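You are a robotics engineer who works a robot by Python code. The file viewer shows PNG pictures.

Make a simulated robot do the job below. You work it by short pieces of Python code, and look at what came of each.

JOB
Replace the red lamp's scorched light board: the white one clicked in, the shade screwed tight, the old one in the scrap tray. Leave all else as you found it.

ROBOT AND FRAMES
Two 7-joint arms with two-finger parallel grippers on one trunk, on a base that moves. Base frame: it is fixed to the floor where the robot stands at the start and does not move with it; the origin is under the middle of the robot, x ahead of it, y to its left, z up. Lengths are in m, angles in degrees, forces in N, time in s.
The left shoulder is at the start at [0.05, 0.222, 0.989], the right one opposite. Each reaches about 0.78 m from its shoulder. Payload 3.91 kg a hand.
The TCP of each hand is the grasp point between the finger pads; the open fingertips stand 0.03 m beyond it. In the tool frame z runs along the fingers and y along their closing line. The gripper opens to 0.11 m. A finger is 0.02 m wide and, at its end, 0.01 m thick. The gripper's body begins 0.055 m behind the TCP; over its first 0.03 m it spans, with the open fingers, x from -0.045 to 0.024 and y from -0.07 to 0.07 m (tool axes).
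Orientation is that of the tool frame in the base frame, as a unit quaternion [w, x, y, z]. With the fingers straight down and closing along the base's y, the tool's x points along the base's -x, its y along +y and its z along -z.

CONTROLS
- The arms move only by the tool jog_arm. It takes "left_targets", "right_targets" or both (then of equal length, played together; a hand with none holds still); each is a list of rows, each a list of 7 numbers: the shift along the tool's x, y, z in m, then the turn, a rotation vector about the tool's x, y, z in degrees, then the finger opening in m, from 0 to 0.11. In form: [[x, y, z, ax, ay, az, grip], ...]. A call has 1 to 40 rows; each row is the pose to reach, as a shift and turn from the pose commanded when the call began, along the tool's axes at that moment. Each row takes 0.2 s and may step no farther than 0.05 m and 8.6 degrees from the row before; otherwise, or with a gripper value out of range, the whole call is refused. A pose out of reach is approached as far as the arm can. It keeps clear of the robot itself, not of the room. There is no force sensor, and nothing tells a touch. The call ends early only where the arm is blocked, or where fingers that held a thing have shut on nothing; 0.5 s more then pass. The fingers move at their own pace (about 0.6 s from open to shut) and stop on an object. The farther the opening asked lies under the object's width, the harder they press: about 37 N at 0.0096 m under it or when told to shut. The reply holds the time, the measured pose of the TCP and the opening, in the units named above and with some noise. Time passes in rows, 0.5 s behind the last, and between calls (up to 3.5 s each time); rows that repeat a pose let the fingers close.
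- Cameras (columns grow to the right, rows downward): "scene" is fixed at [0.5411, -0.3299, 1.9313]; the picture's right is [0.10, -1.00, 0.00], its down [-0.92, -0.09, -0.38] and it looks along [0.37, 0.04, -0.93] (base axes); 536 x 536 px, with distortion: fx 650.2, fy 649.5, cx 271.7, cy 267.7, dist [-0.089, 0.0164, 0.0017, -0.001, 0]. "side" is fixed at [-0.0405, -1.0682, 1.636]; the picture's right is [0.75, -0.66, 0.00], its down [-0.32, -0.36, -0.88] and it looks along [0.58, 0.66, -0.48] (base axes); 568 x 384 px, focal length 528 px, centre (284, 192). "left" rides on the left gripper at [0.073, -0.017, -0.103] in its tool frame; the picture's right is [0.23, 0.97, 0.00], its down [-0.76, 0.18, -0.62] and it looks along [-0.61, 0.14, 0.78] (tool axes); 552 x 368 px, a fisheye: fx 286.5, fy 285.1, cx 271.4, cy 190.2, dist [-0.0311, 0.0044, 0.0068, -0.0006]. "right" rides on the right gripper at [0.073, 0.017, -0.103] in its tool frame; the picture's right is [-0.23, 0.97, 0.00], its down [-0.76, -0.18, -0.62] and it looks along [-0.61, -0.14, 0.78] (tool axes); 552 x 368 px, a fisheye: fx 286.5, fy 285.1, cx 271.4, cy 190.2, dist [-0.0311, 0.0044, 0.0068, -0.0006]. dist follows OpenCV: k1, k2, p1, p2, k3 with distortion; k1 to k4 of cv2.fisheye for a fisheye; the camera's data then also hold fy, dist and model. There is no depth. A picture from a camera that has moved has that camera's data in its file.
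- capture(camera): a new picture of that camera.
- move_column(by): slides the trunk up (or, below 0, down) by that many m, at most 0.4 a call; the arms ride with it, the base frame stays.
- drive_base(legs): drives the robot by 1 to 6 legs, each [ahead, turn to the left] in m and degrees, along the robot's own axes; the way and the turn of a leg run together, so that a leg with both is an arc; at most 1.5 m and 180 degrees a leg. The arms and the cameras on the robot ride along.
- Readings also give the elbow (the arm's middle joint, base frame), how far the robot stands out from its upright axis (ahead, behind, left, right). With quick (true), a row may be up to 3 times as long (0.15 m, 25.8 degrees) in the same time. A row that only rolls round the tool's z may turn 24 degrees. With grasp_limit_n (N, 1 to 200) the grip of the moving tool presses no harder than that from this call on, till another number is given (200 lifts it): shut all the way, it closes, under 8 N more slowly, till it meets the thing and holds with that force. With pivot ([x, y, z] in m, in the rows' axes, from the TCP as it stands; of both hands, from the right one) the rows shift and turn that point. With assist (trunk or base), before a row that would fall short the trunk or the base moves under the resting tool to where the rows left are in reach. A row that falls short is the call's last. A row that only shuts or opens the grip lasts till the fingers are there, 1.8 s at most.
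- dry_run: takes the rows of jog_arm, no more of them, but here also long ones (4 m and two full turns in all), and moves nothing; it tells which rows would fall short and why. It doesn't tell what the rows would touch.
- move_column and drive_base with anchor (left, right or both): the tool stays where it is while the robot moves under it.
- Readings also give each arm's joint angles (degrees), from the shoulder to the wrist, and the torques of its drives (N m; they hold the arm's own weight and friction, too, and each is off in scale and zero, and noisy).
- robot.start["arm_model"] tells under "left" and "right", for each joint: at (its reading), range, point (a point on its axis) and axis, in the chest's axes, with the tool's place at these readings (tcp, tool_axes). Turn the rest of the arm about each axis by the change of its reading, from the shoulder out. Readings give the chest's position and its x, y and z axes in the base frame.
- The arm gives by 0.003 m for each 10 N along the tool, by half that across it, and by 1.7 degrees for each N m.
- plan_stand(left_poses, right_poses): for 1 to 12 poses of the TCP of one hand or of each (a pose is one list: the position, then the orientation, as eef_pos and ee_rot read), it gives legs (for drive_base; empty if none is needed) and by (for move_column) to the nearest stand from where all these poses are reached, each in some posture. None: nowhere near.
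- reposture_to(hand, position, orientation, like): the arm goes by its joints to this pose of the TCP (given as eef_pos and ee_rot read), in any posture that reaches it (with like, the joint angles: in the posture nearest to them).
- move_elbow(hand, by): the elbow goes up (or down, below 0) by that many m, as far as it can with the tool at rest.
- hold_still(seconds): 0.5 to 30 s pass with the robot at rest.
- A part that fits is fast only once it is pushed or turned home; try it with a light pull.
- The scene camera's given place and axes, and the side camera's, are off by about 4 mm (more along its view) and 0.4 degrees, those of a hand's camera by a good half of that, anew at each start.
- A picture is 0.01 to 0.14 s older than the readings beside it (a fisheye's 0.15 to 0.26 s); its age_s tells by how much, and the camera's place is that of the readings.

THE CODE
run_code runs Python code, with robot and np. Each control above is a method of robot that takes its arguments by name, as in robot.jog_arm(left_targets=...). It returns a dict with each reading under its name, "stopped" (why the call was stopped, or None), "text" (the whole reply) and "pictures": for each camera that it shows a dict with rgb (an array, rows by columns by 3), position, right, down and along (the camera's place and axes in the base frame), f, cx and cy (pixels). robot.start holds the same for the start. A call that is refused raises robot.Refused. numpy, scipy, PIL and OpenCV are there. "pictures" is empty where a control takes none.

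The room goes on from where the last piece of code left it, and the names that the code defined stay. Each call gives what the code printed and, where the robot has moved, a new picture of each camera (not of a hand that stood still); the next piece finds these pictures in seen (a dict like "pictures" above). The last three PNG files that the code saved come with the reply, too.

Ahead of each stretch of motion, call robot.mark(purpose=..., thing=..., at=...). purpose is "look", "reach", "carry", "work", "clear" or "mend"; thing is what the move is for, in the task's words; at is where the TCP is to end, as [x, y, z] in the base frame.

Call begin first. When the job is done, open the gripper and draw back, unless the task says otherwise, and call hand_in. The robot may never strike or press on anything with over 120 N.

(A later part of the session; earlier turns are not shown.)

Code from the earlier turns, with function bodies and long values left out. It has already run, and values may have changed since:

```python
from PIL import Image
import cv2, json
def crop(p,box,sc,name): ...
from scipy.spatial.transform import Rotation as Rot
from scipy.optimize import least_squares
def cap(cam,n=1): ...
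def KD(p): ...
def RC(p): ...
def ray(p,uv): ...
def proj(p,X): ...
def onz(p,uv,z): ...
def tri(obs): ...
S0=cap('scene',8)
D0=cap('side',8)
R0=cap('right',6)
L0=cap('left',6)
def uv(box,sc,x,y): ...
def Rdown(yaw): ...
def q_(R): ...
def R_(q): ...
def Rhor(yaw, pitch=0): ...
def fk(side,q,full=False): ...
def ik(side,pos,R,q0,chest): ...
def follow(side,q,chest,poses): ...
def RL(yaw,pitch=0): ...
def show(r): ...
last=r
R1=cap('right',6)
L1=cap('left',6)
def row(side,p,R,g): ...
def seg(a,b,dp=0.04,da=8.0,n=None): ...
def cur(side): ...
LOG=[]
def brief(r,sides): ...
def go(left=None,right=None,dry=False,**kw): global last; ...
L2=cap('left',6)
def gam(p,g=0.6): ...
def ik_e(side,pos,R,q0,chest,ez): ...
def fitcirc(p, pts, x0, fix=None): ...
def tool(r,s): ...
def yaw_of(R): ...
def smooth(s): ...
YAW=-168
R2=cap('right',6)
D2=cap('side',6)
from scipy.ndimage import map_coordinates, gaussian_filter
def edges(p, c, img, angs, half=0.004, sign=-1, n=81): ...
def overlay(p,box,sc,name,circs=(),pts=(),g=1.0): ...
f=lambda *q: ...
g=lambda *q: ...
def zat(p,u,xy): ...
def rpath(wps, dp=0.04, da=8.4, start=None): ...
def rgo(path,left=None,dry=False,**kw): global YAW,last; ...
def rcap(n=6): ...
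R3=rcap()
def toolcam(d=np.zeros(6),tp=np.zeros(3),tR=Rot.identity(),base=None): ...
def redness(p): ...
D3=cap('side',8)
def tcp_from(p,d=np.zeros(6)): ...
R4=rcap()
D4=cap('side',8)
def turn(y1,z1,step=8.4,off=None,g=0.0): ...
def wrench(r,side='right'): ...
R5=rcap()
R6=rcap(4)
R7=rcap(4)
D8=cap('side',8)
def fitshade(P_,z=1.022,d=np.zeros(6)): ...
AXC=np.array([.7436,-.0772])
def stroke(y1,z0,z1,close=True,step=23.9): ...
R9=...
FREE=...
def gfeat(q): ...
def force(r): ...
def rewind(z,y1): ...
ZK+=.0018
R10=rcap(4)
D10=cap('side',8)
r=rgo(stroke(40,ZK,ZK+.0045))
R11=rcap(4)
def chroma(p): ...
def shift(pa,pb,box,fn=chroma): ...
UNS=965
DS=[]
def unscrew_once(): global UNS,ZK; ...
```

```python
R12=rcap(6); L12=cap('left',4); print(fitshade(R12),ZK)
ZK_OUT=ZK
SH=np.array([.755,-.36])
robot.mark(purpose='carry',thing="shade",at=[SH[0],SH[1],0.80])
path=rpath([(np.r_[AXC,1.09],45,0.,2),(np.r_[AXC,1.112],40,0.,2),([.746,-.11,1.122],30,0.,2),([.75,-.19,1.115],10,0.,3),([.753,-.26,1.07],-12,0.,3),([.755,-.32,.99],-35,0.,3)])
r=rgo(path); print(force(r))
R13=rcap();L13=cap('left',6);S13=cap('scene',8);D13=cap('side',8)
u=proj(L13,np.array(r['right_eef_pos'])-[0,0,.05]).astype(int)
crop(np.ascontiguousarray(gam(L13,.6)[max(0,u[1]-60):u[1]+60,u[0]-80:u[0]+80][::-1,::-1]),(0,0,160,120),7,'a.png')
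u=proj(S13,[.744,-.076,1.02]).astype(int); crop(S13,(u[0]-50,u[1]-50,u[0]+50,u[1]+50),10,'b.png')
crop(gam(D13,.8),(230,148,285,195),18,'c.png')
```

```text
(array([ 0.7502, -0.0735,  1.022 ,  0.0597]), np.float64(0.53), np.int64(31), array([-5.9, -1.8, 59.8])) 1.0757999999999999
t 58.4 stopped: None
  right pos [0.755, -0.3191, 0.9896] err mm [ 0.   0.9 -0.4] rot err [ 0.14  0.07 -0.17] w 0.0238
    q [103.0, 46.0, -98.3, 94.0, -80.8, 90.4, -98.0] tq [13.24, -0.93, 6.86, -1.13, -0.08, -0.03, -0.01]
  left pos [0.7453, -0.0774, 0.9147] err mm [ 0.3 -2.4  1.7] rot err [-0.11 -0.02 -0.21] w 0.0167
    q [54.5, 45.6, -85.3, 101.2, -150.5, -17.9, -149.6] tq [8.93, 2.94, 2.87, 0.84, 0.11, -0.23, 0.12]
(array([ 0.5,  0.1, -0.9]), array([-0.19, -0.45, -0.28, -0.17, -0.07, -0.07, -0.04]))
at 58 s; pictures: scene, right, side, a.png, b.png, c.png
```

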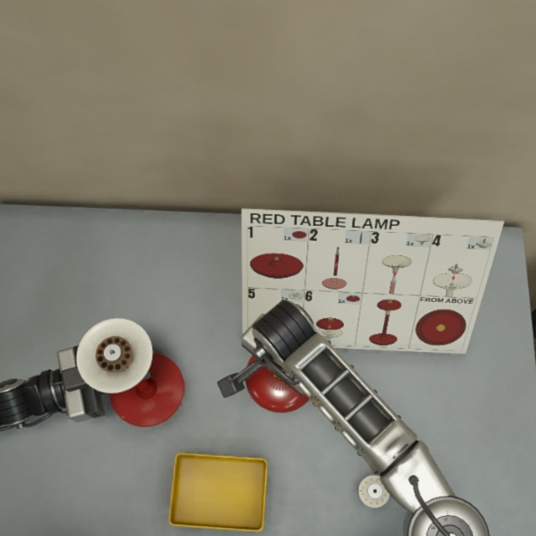

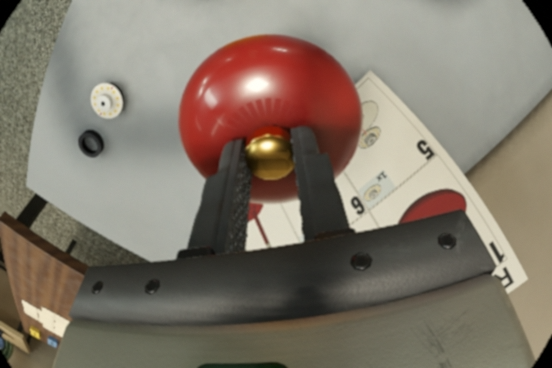

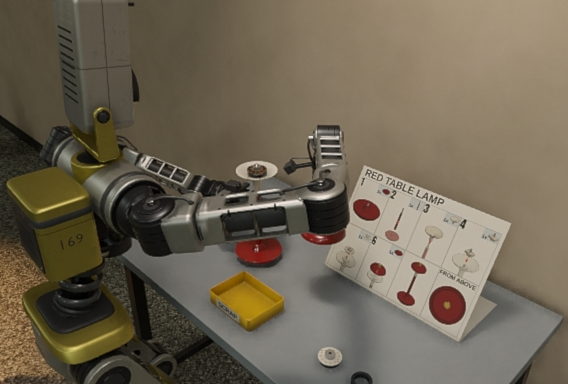

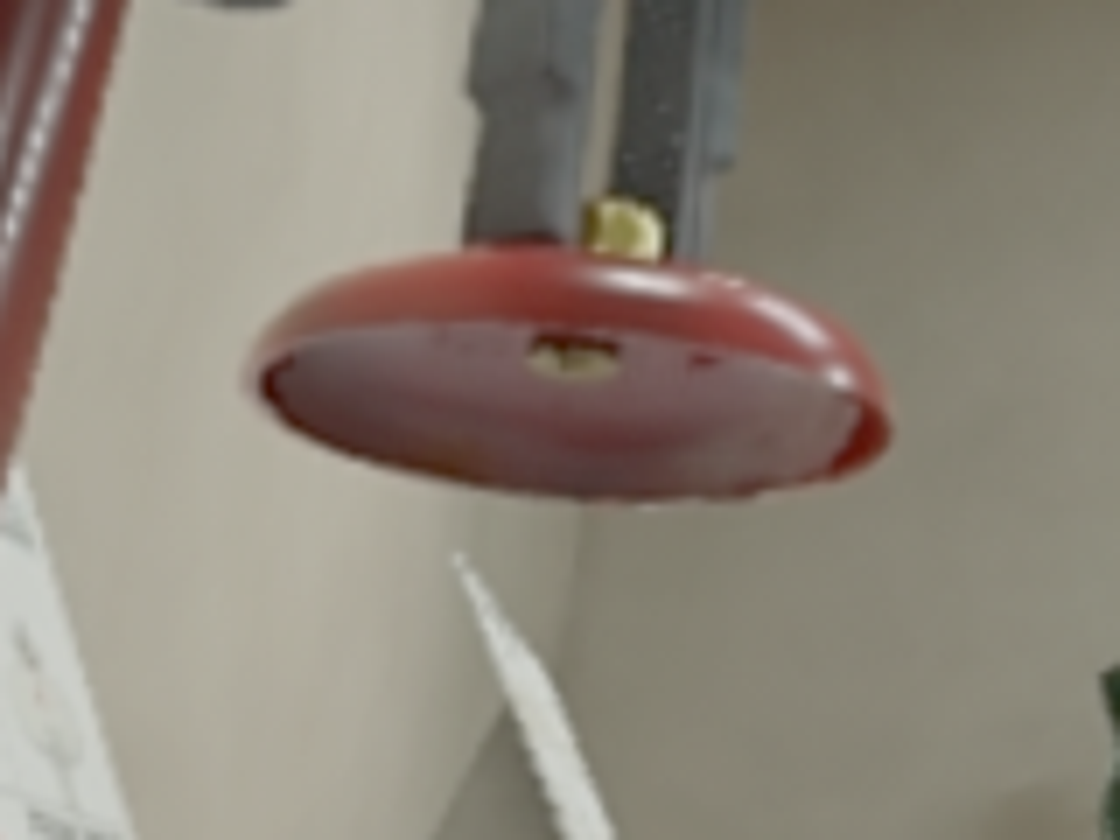

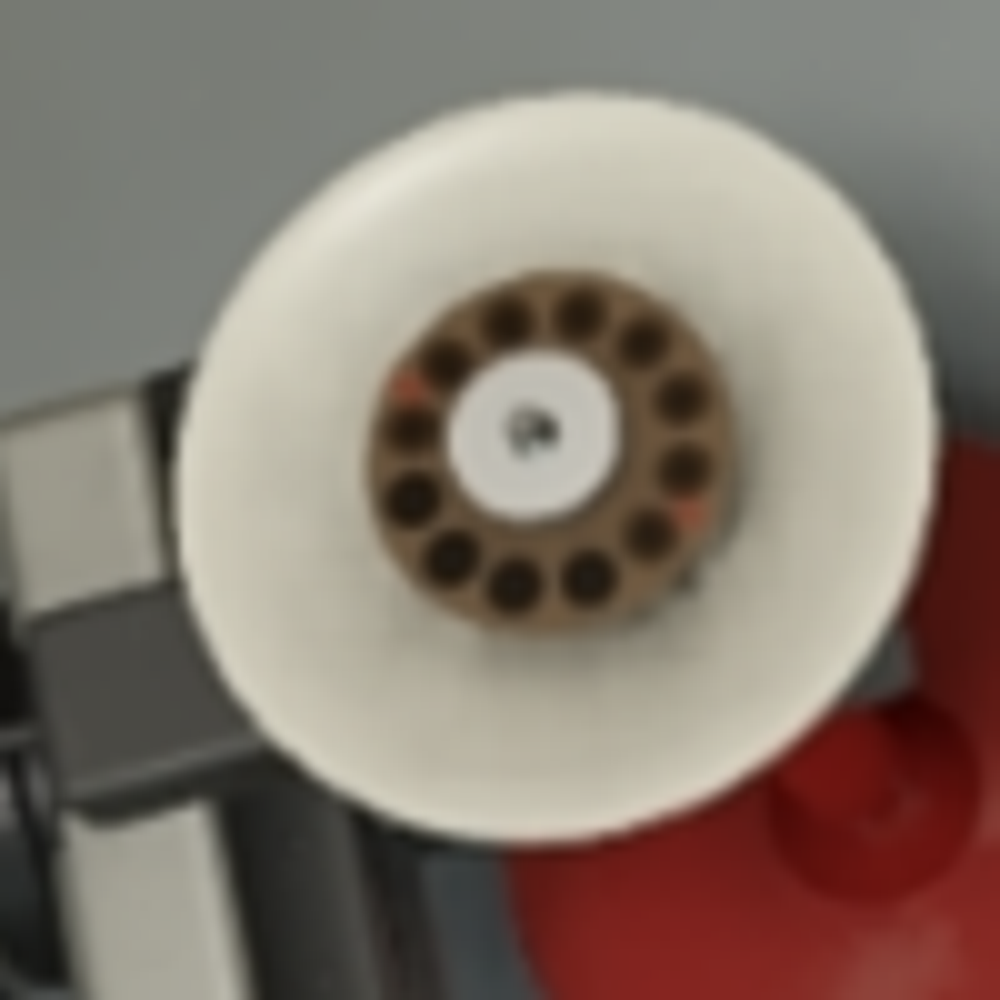

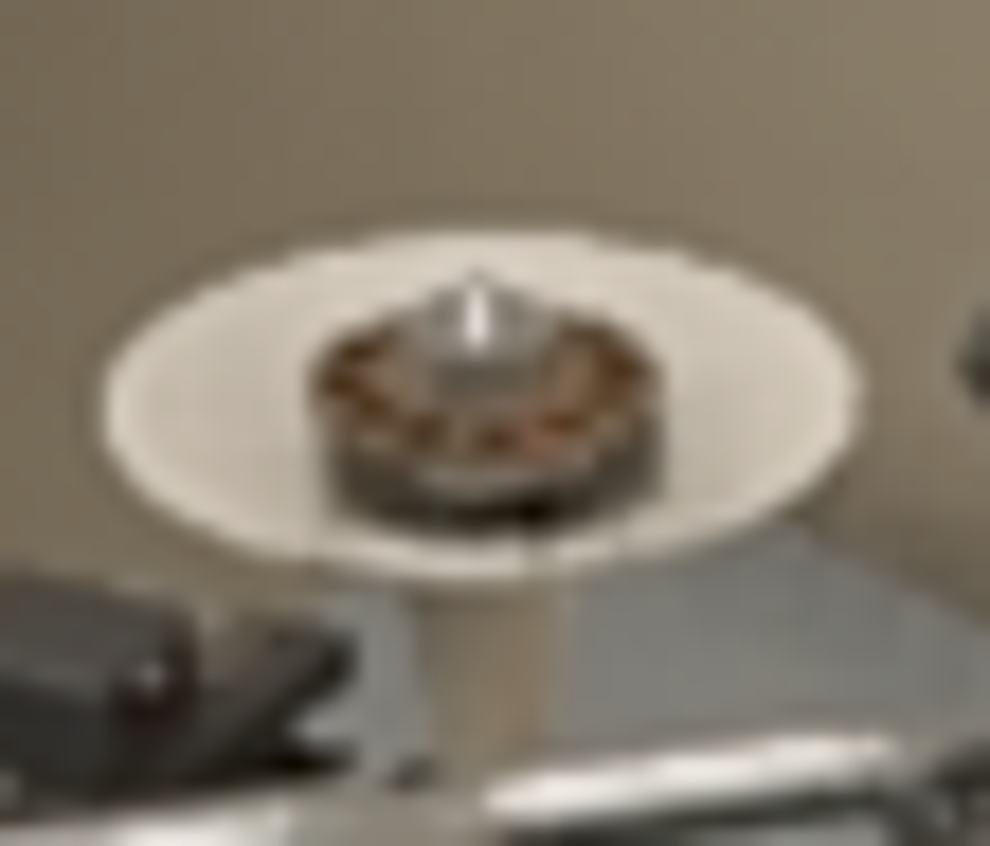

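```python
R0['tool']=tool(robot.start,'right'); R1['tool']=(np.array([0.7121,-0.3103,1.1299]),R_([0.0,0.004,1.0,0.001]))
BL=np.array([0.8531,-0.2385,0.748]);TL=np.array([1.0041,-0.2293,1.0087]);TR=np.array([1.0258,-0.648,1.0071])
ex=(TR-TL)/np.linalg.norm(TR-TL);ey=(BL-TL);ey-=ex*(ey@ex);ey/=np.linalg.norm(ey)
gx,gy=np.meshgrid(np.arange(-40,460),np.arange(-40,340))
GX=TL+gx[...,None]*.001*ex+gy[...,None]*.001*ey
def rect(p):
    X=GX.reshape(-1,3);u=proj(p,X).reshape(*gx.shape,2).astype(np.float32)
    front=((X-p['position'])@p['along']).reshape(gx.shape)>0.02; u[~front]=-10
    return cv2.remap(p['rgb'],u[...,0],u[...,1],cv2.INTER_CUBIC)
RV={'R0':R0,'R1':R1,'R2':R2,'R3':R3,'R4':R4,'R5':R5,'R6':R6,'R7':R7,'R9':R9,'R12':R12,'R13':R13}
V0={k:toolcam(np.zeros(6),*P_['tool'],base=P_) for k,P_ in RV.items()}
V0.update(S=S0,D=D0,L0=L0,L1=L1,L2=L2,L12=L12)
ref=rect(S0); gr=cv2.cvtColor(ref,cv2.COLOR_RGB2GRAY); mask=np.zeros_like(gr);mask[50:335,50:450]=255
feat=cv2.goodFeaturesToTrack(gr,70,0.02,22,mask=mask,blockSize=15).reshape(-1,2).astype(int)
OBS=[];PTS={}
for k,p in V0.items():
    im=rect(p);cnt=0;loc=[]
    for j,(x,y) in enumerate(feat):
        h=20;s_=16
        t=ref[y-h:y+h+1,x-h:x+h+1];w=im[y-h-s_:y+h+s_+1,x-h-s_:x+h+s_+1]
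        if (im[y-h-4:y+h+5,x-h-4:x+h+5].sum(2)==0).any(): continue
        m=cv2.matchTemplate(w,t,cv2.TM_CCOEFF_NORMED);a,b=np.unravel_index(m.argmax(),m.shape)
        if m.max()<.9 or min(a,b)==0 or max(a,b)==2*s_: continue
        sub=lambda l,c,r:0.5*(l-r)/(l-2*c+r)
        dx=b-s_+sub(*m[a,b-1:b+2]);dy=a-s_+sub(*m[a-1:a+2,b])
        X=TL+(x-40+dx)*.001*ex+(y-40+dy)*.001*ey
        OBS.append((k,j,proj(p,X)));PTS[j]=GX[y,x];cnt+=1
    print(k,cnt,end='; ')
# tiles round other static features
MAN={'hub':[.609,-.497,.764],'cFL':[.4423,.2806,.7417],'cFR':[.4945,-.814,.74],'cBL':[1.11,.31,.74],'cBR':[1.164,-.787,.74]}
tiles=[];TI=[]
for nm,X in MAN.items():
    for k,p in V0.items():
        if (np.array(X)-p['position'])@p['along']<.05: continue
        u=proj(p,X).round().astype(int);H,W=p['rgb'].shape[:2]
        if 6<=u[0]<W-6 and 6<=u[1]<H-6:
            t=np.array(Image.fromarray(gam(p,.8)).crop((u[0]-10,u[1]-10,u[0]+10,u[1]+10)).resize((200,200),Image.BICUBIC))
            cv2.putText(t,f'{len(TI)} {nm} {k}',(3,14),0,.5,(0,255,0),1);tiles.append(t);TI.append((nm,k,u-10))
while len(tiles)%7: tiles.append(np.zeros_like(tiles[0]))
Image.fromarray(np.vstack([np.hstack(tiles[i:i+7]) for i in range(0,len(tiles),7)])).save('a.png')
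```

```text
R0 6; R1 33; R2 0; R3 4; R4 4; R5 0; R6 0; R7 1; R9 15; R12 26; R13 4; S 58; D 50; L0 28; L1 38; L2 8; L12 9;
at 58 s; pictures: a.png
```

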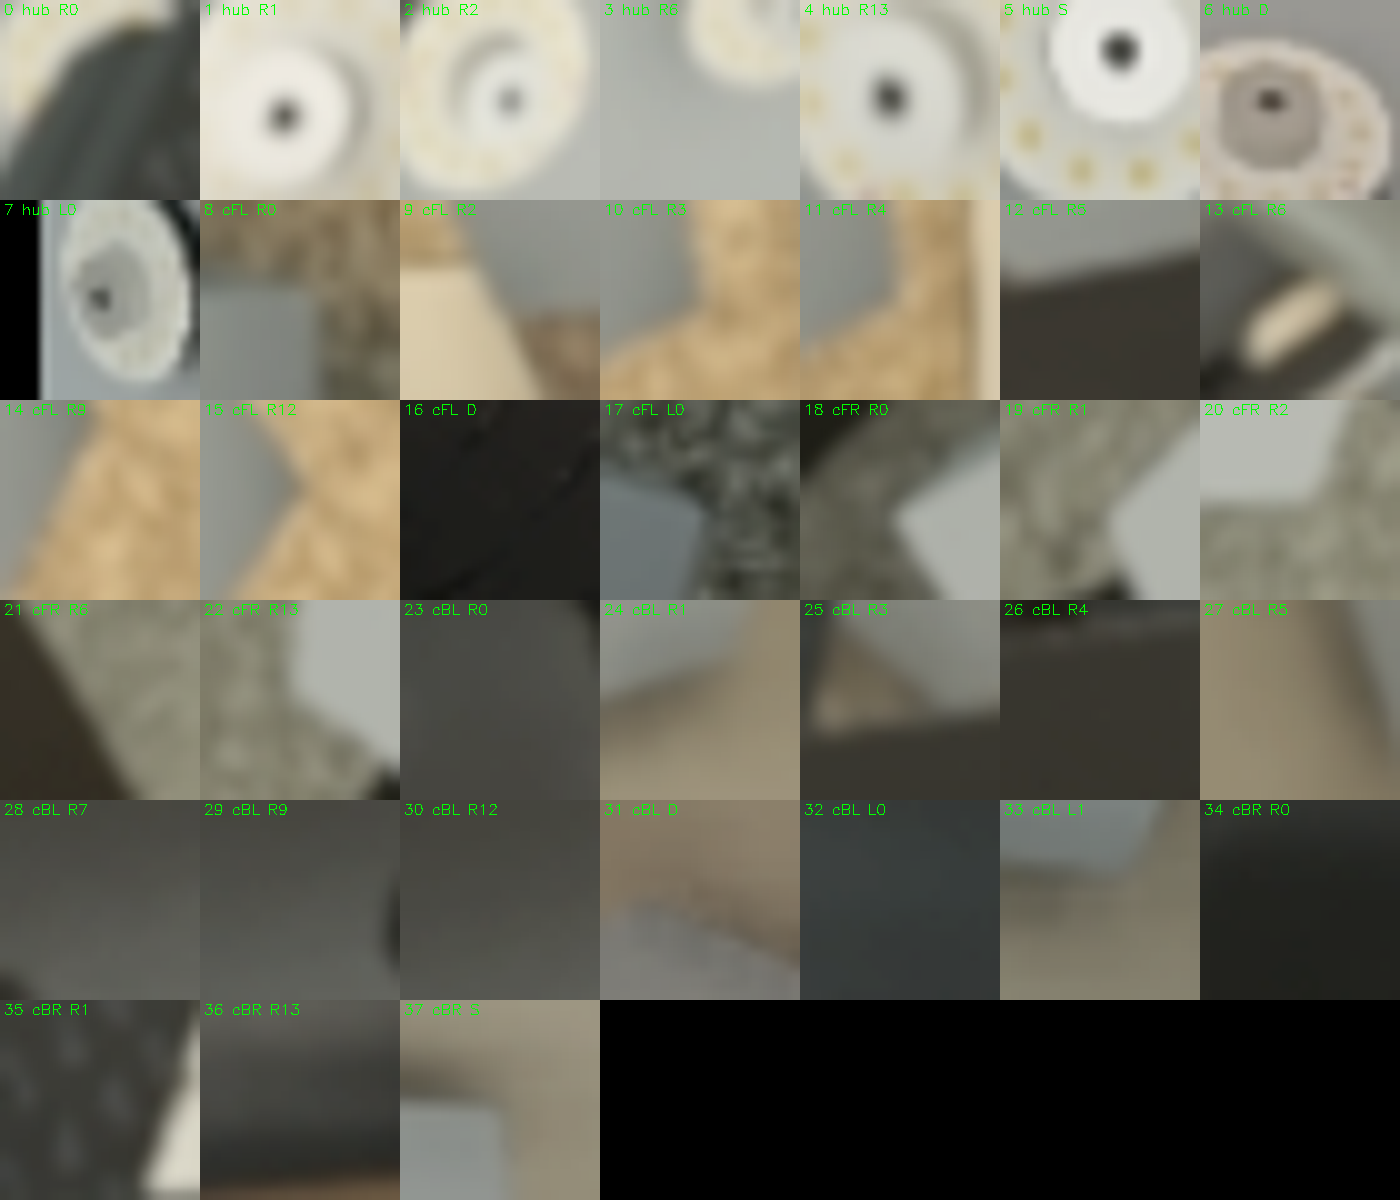

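```python
R13b=rcap(6); print(R13['age_s'],R13b['age_s'],R6['age_s'],[ (k,RV[k]['age_s']) for k in RV],TI[3])
gray=lambda p:p['rgb'].astype(float).mean(2)/255
print(shift(R13,R13b,(85,78,130,160),gray),R13['position'],R13b['position'])
man={1:(84,116),2:(111,101),4:(89,98),5:(120,50),6:(70,100),7:(99,98),8:(118,92),10:(103,110),11:(97,103),15:(104,92),17:(104,108),18:(93,117),19:(107,115),20:(118,101),22:(90,97),24:(135,52),31:(50,100),33:(130,70),37:(98,105)}
OB=list(OBS)+[(TI[i][1],TI[i][0],TI[i][2]+np.array(q)/10-.5) for i,q in man.items()]
PT=dict(PTS);PT.update({k:np.array(v) for k,v in MAN.items()})
from collections import Counter
def pert(p,d):
    q=dict(p);M=Rot.from_rotvec(d[3:]).as_matrix()@RC(p);q['position']=np.array(p['position'])+d[:3];q['right'],q['down'],q['along']=M.T;return q
FT=[(.055,[1,-1],uv((170,40),6,268,645)),(.055,[-1,-1],uv((170,40),6,332,808)),(.055,[1,1],uv((170,40),6,912,500))]+[(.11,s_,uv((0,0),2.8,*q)) for s_,q in zip([[1,-1],[-1,-1],[1,1],[-1,1]],[(470,445),(510,515),(1046,321),(1052,407)])]
def BA(OB,PT,RV,loose=('R3','R4','R7','R9')):
    cnt=Counter(j for k,j,u in OB);OB=[o for o in OB if cnt[o[1]]>=2]
    names=sorted({o[1] for o in OB},key=str);views=sorted({o[0] for o in OB});hv=[v for v in views if v[0] in 'RL']
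    by={v:([names.index(j) for k,j,u in OB if k==v],np.array([u for k,j,u in OB if k==v])) for v in views}
    X0=np.array([PT[n] for n in names]);nv=24+6*len(hv)
    def cams(x):
        C={'S':pert(S0,x[12:18]),'D':pert(D0,x[18:24])}
        for i,v in enumerate(hv):
            e=x[24+6*i:30+6*i]
            if v[0]=='R': C[v]=pert(toolcam(x[:6],*RV[v]['tool'],base=RV[v]),e)
            else: M=RC(V0[v]);C[v]=pert(V0[v],e+np.r_[M@x[6:9],M@x[9:12]])
        return C
    sg=np.r_[[.0023]*3,[.004]*3,[.0023]*3,[.004]*3,[.005]*3,[.007]*3,[.005]*3,[.007]*3,np.hstack([[.001]*3+[.0015,.0015,.015 if v in loose else .0015] for v in hv])]
    def res(x):
        x=x*1e-3;C=cams(x);X=X0+x[nv:-4].reshape(-1,3);o=[]
        for v in views:
            e=(proj(C[v],X[by[v][0]])-by[v][1]).ravel()/.5; o.append(np.sign(e)*np.sqrt(2*(np.sqrt(1+e*e)-1)+1e-12))
        tc=toolcam(x[:6]);hw,pad,tz,zt=x[-4:]
        o.append((proj(tc,[[s_[0]*(.009+hw),s_[1]*(w/2+pad),.03+tz] for w,s_,u in FT])-np.array([u for w,s_,u in FT])).ravel()/.7)
        o+= [x[:nv]/sg,[hw/.001,pad/.0007,tz/.001],[(X[names.index(n),2]-.74-zt)/.001 for n in names if str(n)[0]=='c']]
        return np.hstack(o)
    s=least_squares(res,np.zeros(nv+X0.size+4),max_nfev=25,diff_step=None);x=s.x*1e-3
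    X=X0+x[nv:-4].reshape(-1,3);print('cost',s.cost,len(s.fun));print((x[:24]*1e3).reshape(4,6).round(1),(x[-4:]*1e3).round(1))
    for i,v in enumerate(hv): print(v,(x[24+6*i:30+6*i]*1e3).round(1),end='; ')
    print({n:X[i].round(4) for i,n in enumerate(names) if isinstance(n,str)})
    return x,cams(x),dict(zip(names,X))
xb,CB,XB=BA(OB,PT,RV)
```

```text
0.2 0.2 0.213 [('R0', 0.209), ('R1', 0.202), ('R2', 0.193), ('R3', 0.215), ('R4', 0.21), ('R5', 0.189), ('R6', 0.213), ('R7', 0.196), ('R9', 0.204), ('R12', 0.212), ('R13', 0.2)] ('hub', 'R6', array([431, 179]))
[ 0.0004 -0.0015] [ 0.7056 -0.2625  1.0943] [ 0.7056 -0.2625  1.0943]
cost 52.44028736784263 726
[[ 1.2  1.1  2.3 -1.9 -1.9  7.2]
 [ 0.8 -1.4 -1.3 -1.1  1.5 -0.5]
 [-3.5  0.9  1.6  1.5  6.1 -0.8]
 [-0.3 -2.1  1.4 -5.2 -2.5 -2.7]] [ 0.3  1.2 -0.8  0.3]
L0 [ 0.3  0.2 -0.1  0.1 -0.4  0.6]; L1 [-0.1 -0.9  0.1 -0.4 -0.4 -0.7]; L12 [ 0.3  0.  -0.4  0.2  0.4  0.2]; L2 [ 0.3  0.4 -0.2  0.2  0.3  0.2]; R0 [ 0.8  0.4 -0.5  0.1 -1.   1.2]; R1 [ 0.5  0.2  0.8 -0.6 -0.7 -0.3]; R12 [-1.  -0.6 -0.3  0.4  1.1 -2.7]; R13 [ 0.7  0.1  0.3 -1.1 -0.2  2.9]; R2 [-0.1  0.5 -0.4  1.  -0.1 -0.7]; R3 [ 0.3 -0.4  0.7 -0.3 -0.4  3. ]; R4 [ 0.2 -0.4  0.8 -0.1 -0.2  3.6]; R7 [ -1.    0.   -0.4   0.2   1.2 -33.1]; R9 [ -1.1   0.6  -0.7   0.8   1.3 -33.1]; {'cBL': array([1.0975, 0.3136, 0.7403]), 'cFL': array([0.4423, 0.2829, 0.7402]), 'cFR': array([ 0.492 , -0.8114,  0.7403]), 'hub': array([ 0.6079, -0.4973,  0.7632])}
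at 58 s; pictures: none, as the robot has not moved
```

```python
MR=xb[:6].copy()
def rc(P_): return toolcam(MR,*P_['tool'],base=P_)
ims=[]
for P_ in (R5,R6,R9,R12):
    im=P_['rgb'].copy();p=rc(P_)
    for X in [XB['hub'],XB['cFL'],XB['cFR'],XB['cBL'],BL,[.644,-.152,.77],[.644,-.312,.77]]:
        u=proj(p,X);cv2.circle(im,(int(round(u[0])),int(round(u[1]))),2,(0,255,0),-1)
    ims.append(im)
crop(np.vstack([np.hstack(ims[:2]),np.hstack(ims[2:])]),(0,0,1104,736),1.4,'a.png')
for rr,c in LOG[3:]:
    p,T=fk('right',np.array(rr['right_joint angles']));A=np.array(rr['chest axes']).T
    print(rr['t'],round(yaw_of(R_(rr['right_ee_rot'])),2),round(yaw_of(Rot.from_matrix(A@T)),2),((A@p+rr['chest position']-rr['right_eef_pos'])*1000).round(1),rr['chest position'])
```

```text
17.0 -168.07 -168.01 [-1.5  2.1 -1.6] [0.2811, -0.0917, 1.1265]
20.4 74.89 74.88 [ 0.3 -1.3 -0.5] [0.2817, -0.0929, 1.1272]
21.8 74.89 74.94 [-0.  -0.1  0.3] [0.2817, -0.0929, 1.1272]
23.2 114.91 115.0 [-0.4 -0.3 -0. ] [0.2817, -0.093, 1.1272]
25.9 -149.73 -149.92 [-0.1 -0.3 -0.3] [0.2818, -0.0929, 1.1268]
30.6 30.02 30.26 [-1.6 -0.1 -1.4] [0.2819, -0.093, 1.1275]
34.3 74.56 74.55 [-0.3 -0.6 -1.6] [0.2816, -0.0924, 1.1248]
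38.1 39.88 40.0 [-0.5  0.7  0.2] [0.2816, -0.0915, 1.1278]
38.7 39.99 39.91 [0.3 0.5 0.6] [0.2819, -0.0915, 1.1278]
42.7 74.73 74.6 [-0.2  0.8  0.9] [0.2815, -0.0915, 1.1274]
46.8 39.99 40.16 [-1.   0.2  1. ] [0.2818, -0.0915, 1.1274]
50.6 69.64 69.71 [0.7 1.1 1.5] [0.2816, -0.0916, 1.1283]
55.0 45.18 45.03 [ 0.7 -0.9 -1.5] [0.2823, -0.0932, 1.1259]
58.4 -35.17 -35.04 [-0.  -0.1 -0.1] [0.2814, -0.092, 1.1268]
at 58 s; pictures: a.png
```

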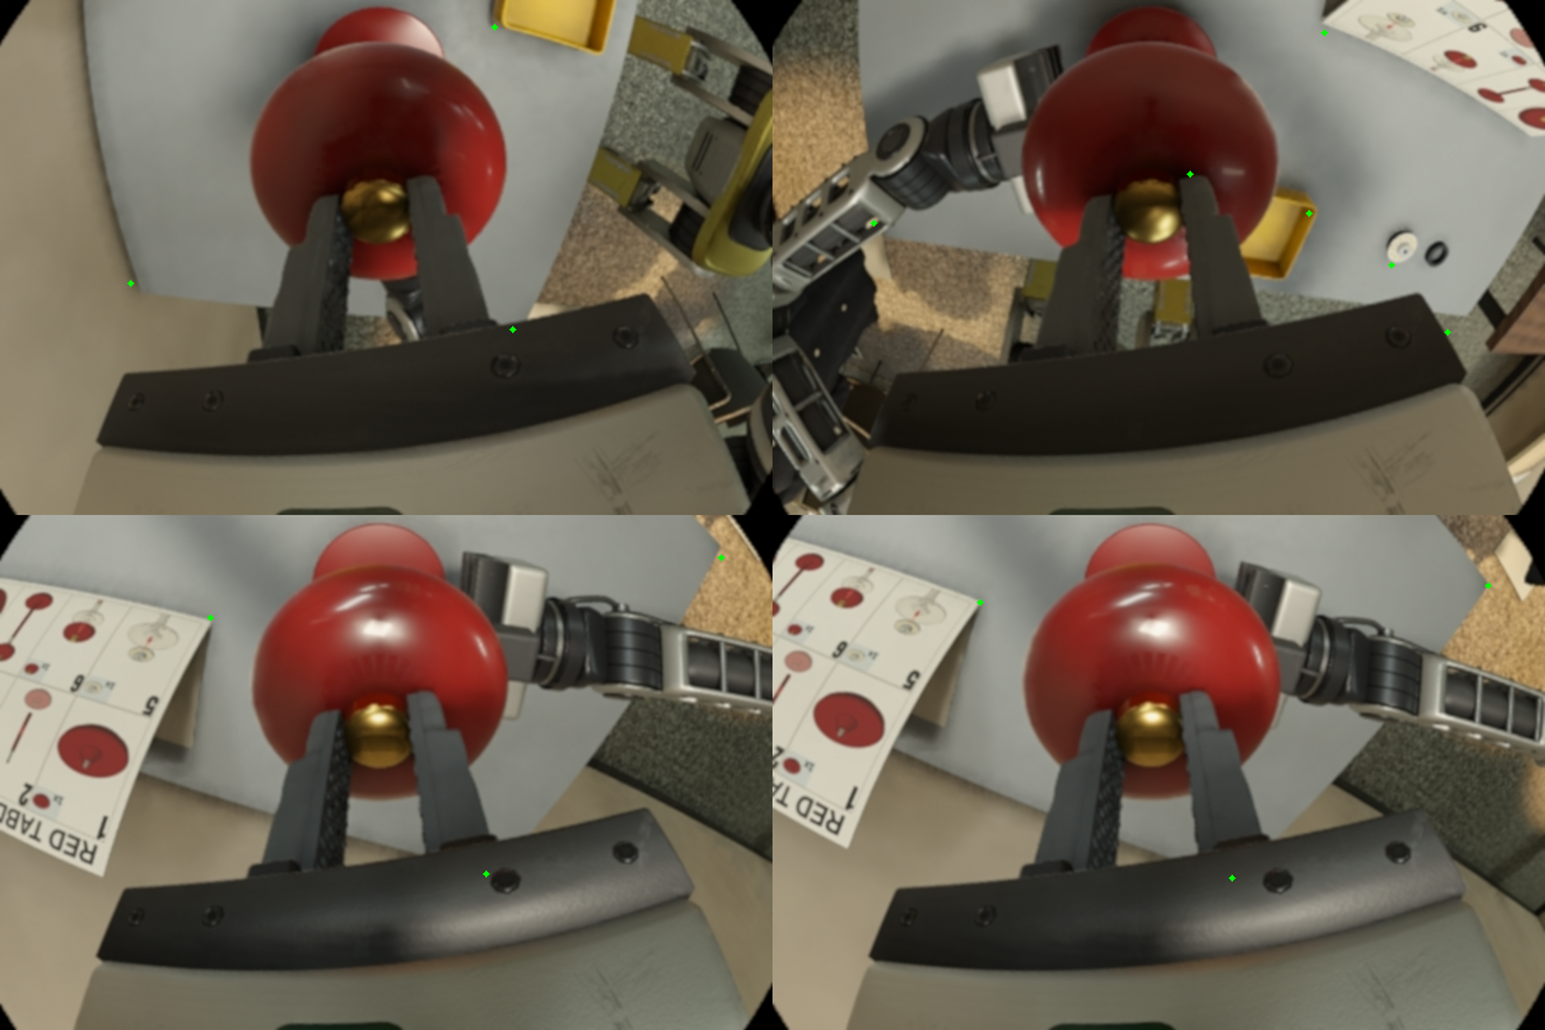

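```python
def lc(p): M=RC(p); return pert(p,np.r_[M@xb[6:9],M@xb[9:12]])
def sc_(p): q=pert(S0,xb[12:18]);q['rgb']=p['rgb'];return q
def dc(p): q=pert(D0,xb[18:24]);q['rgb']=p['rgb'];return q
CH=np.mean([rr['chest position'] for rr,c in LOG],0);print(CH)
def fkpos(rr): return np.array(rr['chest axes']).T@fk('right',np.array(rr['right_joint angles']))[0]+CH
for rr,c in LOG[3:]: print(rr['t'],((fkpos(rr)-c['right']['p'])*1000).round(1),((rr['right_eef_pos']-c['right']['p'])*1000).round(1),force(rr)[0])
u0=proj(L13,np.array(last['right_eef_pos'])-[0,0,.05]).astype(int)
f=lambda x,y:np.array([u0[0]+80-x/7-.5,u0[1]+60-y/7-.5])
pts=[f(*q) for q in [(252,385),(300,432),(400,470),(520,493),(650,503),(780,490),(860,468),(892,430)]]
print('rim',fitcirc(lc(L13),pts,[.755,-.319,.93,.056],{0:.7555,1:-.319}),fitcirc(lc(L13),pts,[.755,-.319,.93,.056],{1:-.319}),'nut z',zat(lc(L13),f(573,360),[.7555,-.319]),'knob top',zat(lc(L13),f(625,197),[.753,-.306]))
u=proj(S13,[.744,-.076,1.02]).astype(int)-50
fs=lambda *q:uv(u,10,*q); fd=lambda *q:uv((230,148),18,*q)
print('old hub',tri([(sc_(S13),fs(534,434)),(dc(D13),fd(479,328))]))
print('old mark',tri([(sc_(S13),fs(690,514)),(dc(D13),fd(538,437))]))
print('diffuser',tri([(sc_(S13),fs(557,468)),(dc(D13),fd(483,400))]))
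m=onz(sc_(S13),[fs(407,388),fs(690,514)],1.02);print(m,np.degrees(np.arctan2(*(m[0]-m[1])[[1,0]])))
m=onz(sc_(S0),[uv((345,460),12,189,367),uv((345,460),12,512,383)],.754);print(m,np.degrees(np.arctan2(*(m[0]-m[1])[[1,0]])))
print('stud top',zat(dc(D13),fd(478,275),[.7445,-.076]))
```

```text
[ 0.2815 -0.0922  1.1269]
17.0 [0.5 1.1 0.9] [ 1.6 -0.5  2.1] [ 0.4  0.1 -0.7]
20.4 [ 0.8  1.7 -0.5] [0.7 2.3 0.3] [0.1 0.  0.4]
21.8 [0.7 3.1 1.6] [0.9 2.5 1.6] [-0.1  0.  -0.6]
23.2 [0.5 1.1 1. ] [1.1 0.5 1.3] [ 0.6 -2.3 -0.3]
25.9 [0.6 1.1 0.7] [0.9 0.7 0.9] [ 1.2  0.4 -0.1]
30.6 [ 0.1  1.9 -0.6] [2.1 1.2 1.4] [ 0.9 -0.   2.2]
34.3 [0.4 1.1 2.7] [0.8 1.4 2.2] [-0.3 -0.  -0.4]
38.1 [ 0.6  2.  -0.3] [1.2 2.  0.4] [0.3 1.2 2. ]
38.7 [ 1.1  1.6 -1.9] [ 1.1  1.8 -1.6] [-0.1  0.5  8.5]
42.7 [1.4 1.1 1.6] [1.6 1.  1.2] [0.3 0.1 0.4]
46.8 [ 0.5  1.8 -0.6] [ 1.8  2.3 -1.1] [-0.   0.9  7.8]
50.6 [0.5 1.7 1.6] [-0.1  1.2  1.5] [-0.4  0.   0.3]
55.0 [1.2 0.8 1.5] [1.2 0.7 2. ] [-0.4 -0.3  0.7]
58.4 [ 0.1  0.7 -0.4] [ 0.   0.9 -0.4] [ 0.5  0.1 -0.9]
rim (array([ 0.7555, -0.319 ,  0.9364,  0.0559]), np.float64(1.8)) (array([ 0.7532, -0.319 ,  0.9361,  0.0553]), np.float64(0.54)) nut z 0.9481268830215059 knob top 0.9745852029833441
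old hub (array([ 0.7454, -0.0762,  1.0269]), [array([-0.1,  0.1]), array([ 0.1, -0. ])])
old mark (array([ 0.7377, -0.0991,  1.02  ]), [array([-0.1,  0.1]), array([ 0., -0.])])
diffuser (array([ 0.7437, -0.0779,  1.0162]), [array([ 0.2, -0.2]), array([-0.2,  0. ])])
[[ 0.752  -0.0546  1.02  ]
 [ 0.7378 -0.0991  1.02  ]] 72.27176297258612
[[ 0.6071 -0.4742  0.754 ]
 [ 0.609  -0.521   0.754 ]] 92.34350256452765
stud top 1.0357431164479363
at 58 s; pictures: none, as the robot has not moved
```

```python
path=rpath([(np.r_[SH[0],-.35,.90],-55,0.,3),(np.r_[SH,.825],-68,0.,3),(np.r_[SH,.807],-70,0.,1),(np.r_[SH,.799],-70,0.,1),(np.r_[SH,.7955],-70,0.,1),(np.r_[SH,.7942],-70,0.,1)])
r=rgo(path); print(force(r)); R14=rcap(); print(fitshade(R14,z=r['right_eef_pos'][2]-.052),fitshade(R13,z=R13['tool'][0][2]-.052))
```

```text
t 60.5 stopped: None
  right pos [0.7559, -0.3567, 0.7967] err mm [0.9 3.3 2.5] rot err [ 0.25 -0.04 -0.05] w 0.0238
    q [83.0, 46.7, -106.8, 87.3, -93.9, 67.8, -68.3] tq [10.57, 2.0, 4.82, -0.03, -0.33, 0.0, 0.08]
  left pos [0.7452, -0.0775, 0.9147] err mm [ 0.2 -2.5  1.7] rot err [-0.11 -0.02 -0.21] w 0.0167
    q [54.3, 45.4, -85.4, 100.9, -150.6, -18.1, -149.7] tq [8.41, 2.65, 3.23, 1.09, 0.11, -0.47, 0.07]
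(array([ 1. , -0.9, -7.2]), array([-2.88,  0.8 , -1.88, -0.17, -0.32, -0.04,  0.05]))
(array([ 0.7559, -0.3576,  0.7447,  0.057 ]), np.float64(0.36), np.int64(44), array([-1.1, -0.4, 52. ])) (array([ 0.7551, -0.3204,  0.9376,  0.0569]), np.float64(0.4), np.int64(61), array([-0.9, -1.1, 52. ]))
at 61 s; pictures: scene, right, left, side
```

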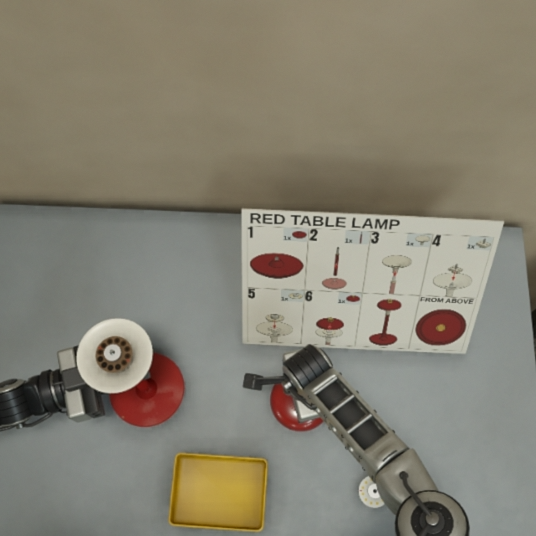

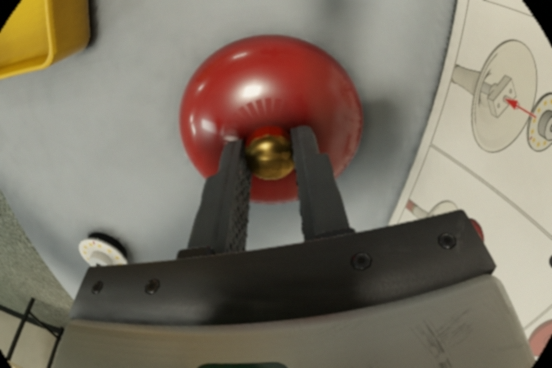

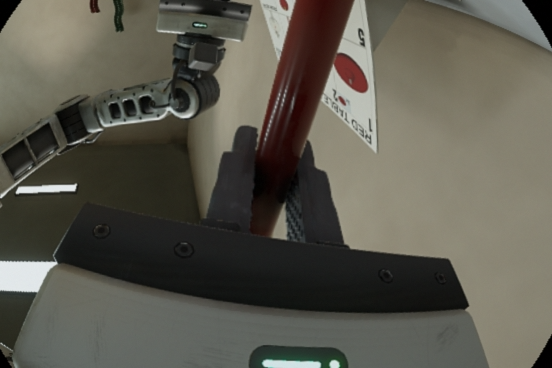

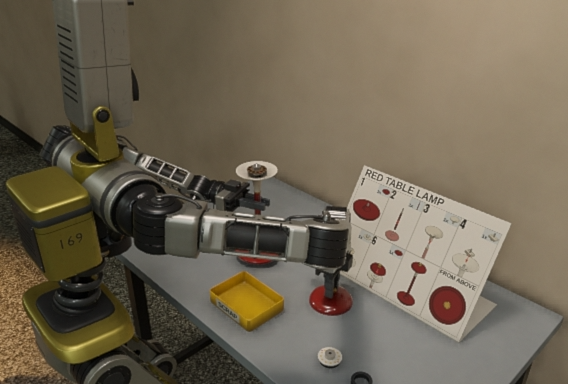

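```python
crop(np.ascontiguousarray(np.rot90(gam(R14,1.2)[30:170,440:552])),(0,0,140,112),8,'c.png')
robot.mark(purpose='clear',thing="shade",at=[SH[0],SH[1],0.85])
r=rgo([(np.r_[SH,.796],-70,0.045),(np.r_[SH,.812],-70,0.045),(np.r_[SH,.85],-73,0.045)])
YO=-107.7
robot.mark(purpose='reach',thing="scorched light board",at=[AXC[0],AXC[1],1.05])
path=rpath([([.753,-.33,.98],-85,.045,3),([.749,-.25,1.07],-97,.045,3),([.745,-.13,1.098],-106,.045,3),([.744,-.092,1.094],YO,.045,1),(np.r_[AXC,1.083],YO,.045,1),(np.r_[AXC,1.076],YO,.045,1),(np.r_[AXC,1.075],YO,.045,1)])
r=rgo(path); print(force(r)); FREE.append((r['right_joint angles'],r['right_joint torques']))
R15=rcap(8); crop(gam(R15,.8),(180,20,360,190),7,'a.png')
```

```text
t 61.6 stopped: None
  right pos [0.7568, -0.3577, 0.8497] err mm [ 1.8  2.3 -0.3] rot err [ 0.28 -0.2  -0.26] w 0.0444
    q [89.9, 49.0, -106.3, 91.4, -90.4, 73.3, -64.8] tq [12.9, 0.33, 6.83, -0.38, 0.11, 0.11, -0.01]
  left pos [0.7453, -0.0776, 0.9147] err mm [ 0.3 -2.6  1.7] rot err [-0.18  0.02 -0.28] w 0.0167
    q [54.6, 45.6, -85.4, 101.2, -150.5, -17.8, -149.5] tq [7.68, 3.78, 3.04, 1.25, 0.17, -0.44, 0.01]
t 64.4 stopped: None
  right pos [0.7436, -0.0764, 1.0751] err mm [0.  0.8 0.1] rot err [ 0.19  0.14 -0.12] w 0.0444
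    q [111.5, 6.3, -94.4, 72.1, -68.8, 94.7, -6.9] tq [14.21, 1.8, 6.11, -2.09, -0.05, -0.05, 0.0]
  left pos [0.7453, -0.0776, 0.9147] err mm [ 0.3 -2.6  1.7] rot err [-0.18  0.02 -0.14] w 0.0167
    q [54.5, 45.6, -85.3, 101.2, -150.5, -17.8, -149.5] tq [7.74, 2.91, 3.5, 0.86, 0.2, -0.5, 0.09]
(array([ 0.3,  0.3, -1.1]), array([-0.35, -0.35, -0.29, -0.04, -0.04, -0.09, -0.03]))
at 64 s; pictures: scene, right, side, c.png, a.png
```

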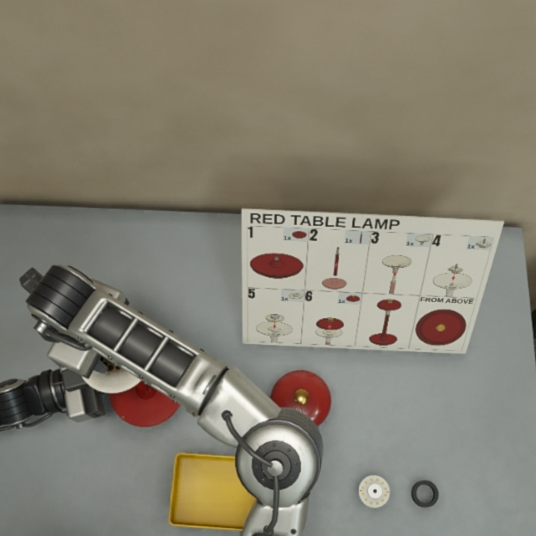

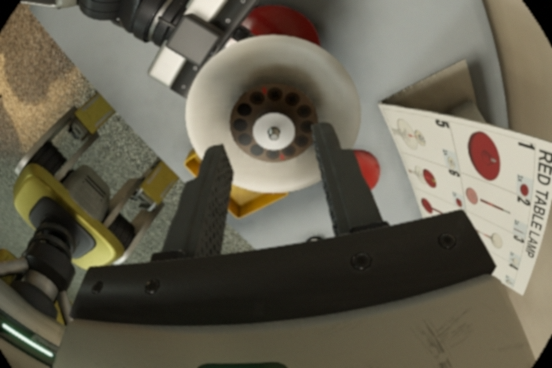

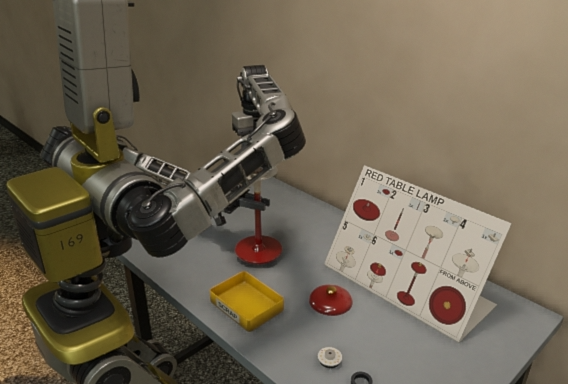

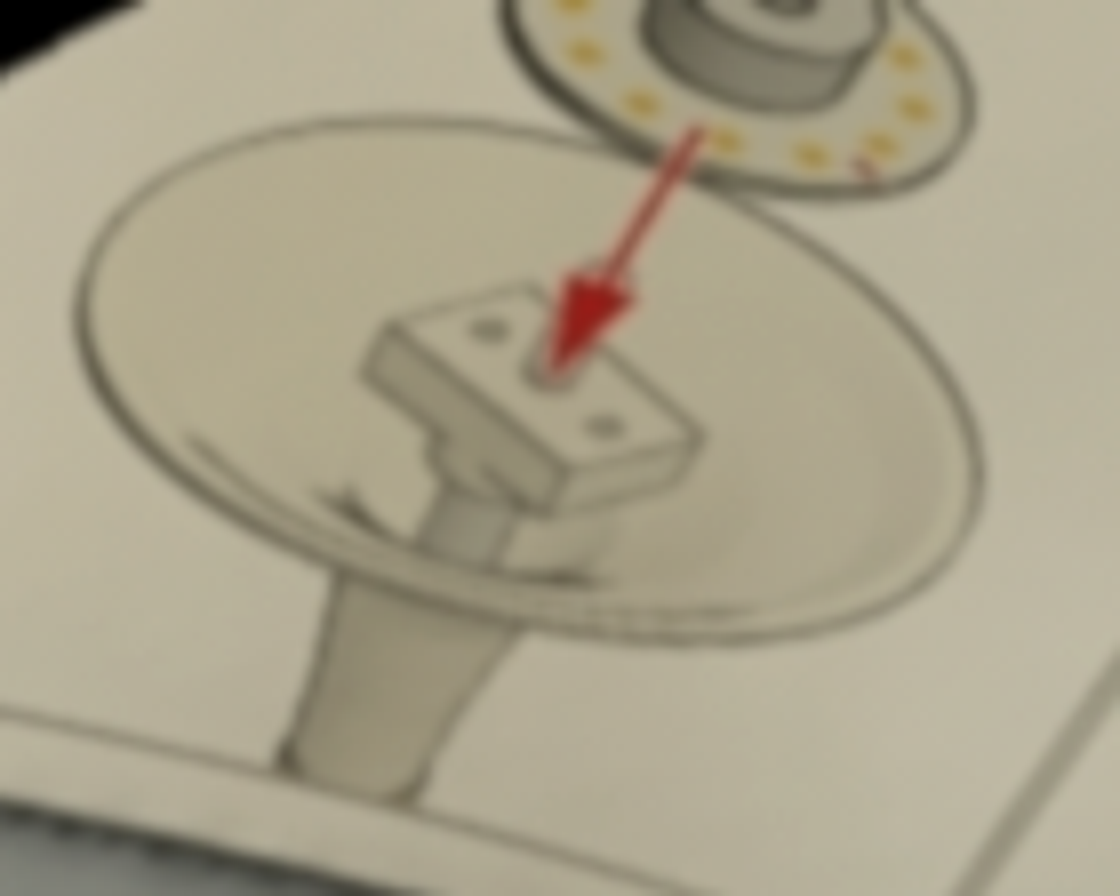

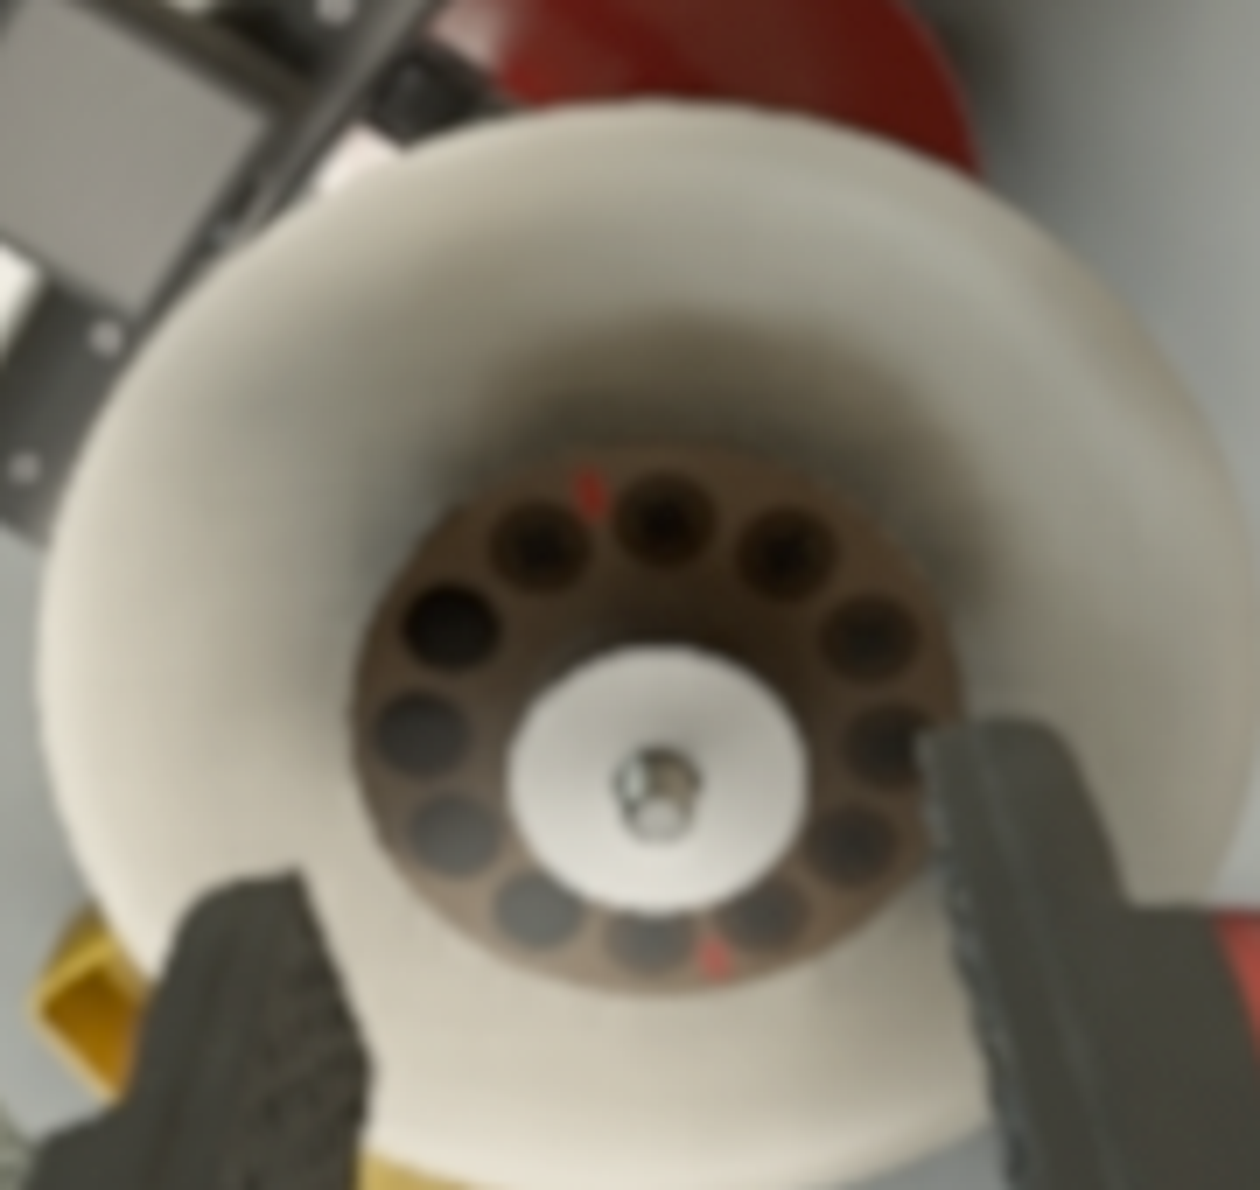

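```python
led=[(215,332),(252,269),(314,235),(388,239),(450,277),(487,346),(488,421),(450,485),(386,521),(314,517),(251,476),(215,407)]
m=onz(sc_(S0),[uv((345,460),12,*q) for q in led],.755);cw=m.mean(0);print('white led r',np.linalg.norm(m-cw,axis=1).mean(),cw, np.degrees(np.angle(np.mean(np.exp(12j*np.arctan2(*(m-cw)[:,[1,0]].T)))))/12)
RLED=np.linalg.norm(m-cw,axis=1).mean()
TC=toolcam(MR)
def fitboard(leds,marks,z0=.055):
    # in the tool frame: x,y,z of the board's face, angle of the marks' line (deg about tool z)
    def r(x):
        X=onz(TC,leds,x[2]*1e-3)[:,:2]*1e3-x[:2];a=np.degrees(np.arctan2(X[:,1],X[:,0]))
        k=np.round((a-x[3]-15)/30)*30+15+x[3]
        return (X-RLED*1e3*np.c_[np.cos(np.radians(k)),np.sin(np.radians(k))]).ravel()
    s=least_squares(r,[0.1,0.1,z0*1e3,0.1]);print('board in tool mm/deg',s.x.round(2),'rms',s.fun.std().round(2),'marks',(onz(TC,marks,s.x[2]*1e-3)[:,:2]*1e3-s.x[:2]).round(1) if len(marks) else '');return s.x
f=lambda *q:uv((180,20),7,*q)
b=fitboard([f(*q) for q in [(541,547),(665,520),(785,552),(869,638),(851,845),(761,913),(540,910),(455,834),(422,732),(451,626)]],[f(590,493),f(713,958)])
def fitc(P_,c,sign,img=None,angs=np.arange(0,360,6),half=.002,thr=8,fix=None,cam=None):
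    cam=TC if cam is None else cam
    img=gray(P_)*255 if img is None else img;c=np.array(c,float);fix={2:c[2]} if fix is None else fix
    for it in range(2):
        e,st=edges(cam,c,img,angs,sign=sign,half=half);m=st>thr;c,er=fitcirc(cam,e[m],c,fix)
        res=np.linalg.norm(onz(cam,e,c[2])[:,:2]-c[:2],axis=1)-c[3];m&=abs(res)<max(.0003,1.5*er*1e-3);c,er=fitcirc(cam,e[m],c,fix)
    return c,er,int(m.sum())
print('hub top',fitc(R15,[0,0,.047,.012],-1,fix={3:.012}))
print('hub top',fitc(R15,[0,0,.047,.012],-1,fix={0:b[0]*1e-3,1:b[1]*1e-3}))
print('board edge',fitc(R15,[0,0,b[2]*1e-3,.028],1,angs=np.arange(130,290,5)))
print('stud top',onz(TC,f(657,820),.040),'hole dia',np.linalg.norm(np.diff(onz(TC,[f(612,785),f(704,785)],.047),axis=0)),'stud dia',np.linalg.norm(np.diff(onz(TC,[f(622,812),f(693,812)],.041),axis=0)))
print(fkpos(last))
```

```text
white led r 0.020394595683859068 [ 0.6078 -0.4975  0.755 ] -12.477780638941107
board in tool mm/deg [ 0.69  2.04 57.36  0.18] rms 0.09 marks [[ 23.3  -0.1]
 [-23.4  -0.2]]
hub top (array([0.0027, 0.0025, 0.0439, 0.012 ]), np.float64(0.07), 60)
hub top (array([0.0007, 0.002 , 0.0481, 0.0123]), np.float64(0.07), 60)
board edge (array([0.0018, 0.0021, 0.0574, 0.0281]), np.float64(0.13), 21)
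stud top [0.0016 0.0021 0.04  ] hole dia 0.007549377889521027 stud dia 0.005632330643758339
[ 0.7429 -0.0766  1.0756]
at 64 s; pictures: none, as the robot has not moved
```

```python
AXB=AXC+[.0019,.0003]; ZB=1.0485
r=rgo([(np.r_[AXB,1.062],YO,.038),(np.r_[AXB,1.052],YO,.038),(np.r_[AXB,ZB+.0005],YO,.038),(np.r_[AXB,ZB],YO,.038)]);print(force(r))
R16=rcap(8); crop(gam(R16,.8),(180,40,360,210),7,'a.png')
print('hub top',fitc(R16,[0,0,.021,.0123],-1,fix={3:.0123}),fitc(R16,[0,0,.021,.0123],-1))
```

```text
t 65.6 stopped: None
  right pos [0.7457, -0.0753, 1.0504] err mm [0.2 1.6 1.9] rot err [ 0.19  0.14 -0.12] w 0.038
    q [109.1, 6.4, -95.8, 73.4, -70.6, 92.0, -6.3] tq [14.05, 1.41, 6.05, -2.23, -0.04, 0.06, 0.01]
  left pos [0.7453, -0.0775, 0.9147] err mm [ 0.3 -2.5  1.7] rot err [-0.18  0.02 -0.14] w 0.0167
    q [54.5, 45.6, -85.3, 101.2, -150.5, -17.8, -149.5] tq [8.22, 3.42, 3.01, 0.87, 0.12, -0.28, 0.09]
(array([ 0.1, -0.1, -1.3]), array([-0.55, -0.5 , -0.44, -0.33, -0.03,  0.03, -0.01]))
hub top (array([-0.001 ,  0.0002,  0.0207,  0.0123]), np.float64(0.07), 60) (array([-0.0011,  0.0002,  0.021 ,  0.0123]), np.float64(0.07), 60)
at 66 s; pictures: scene, right, side, a.png
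```

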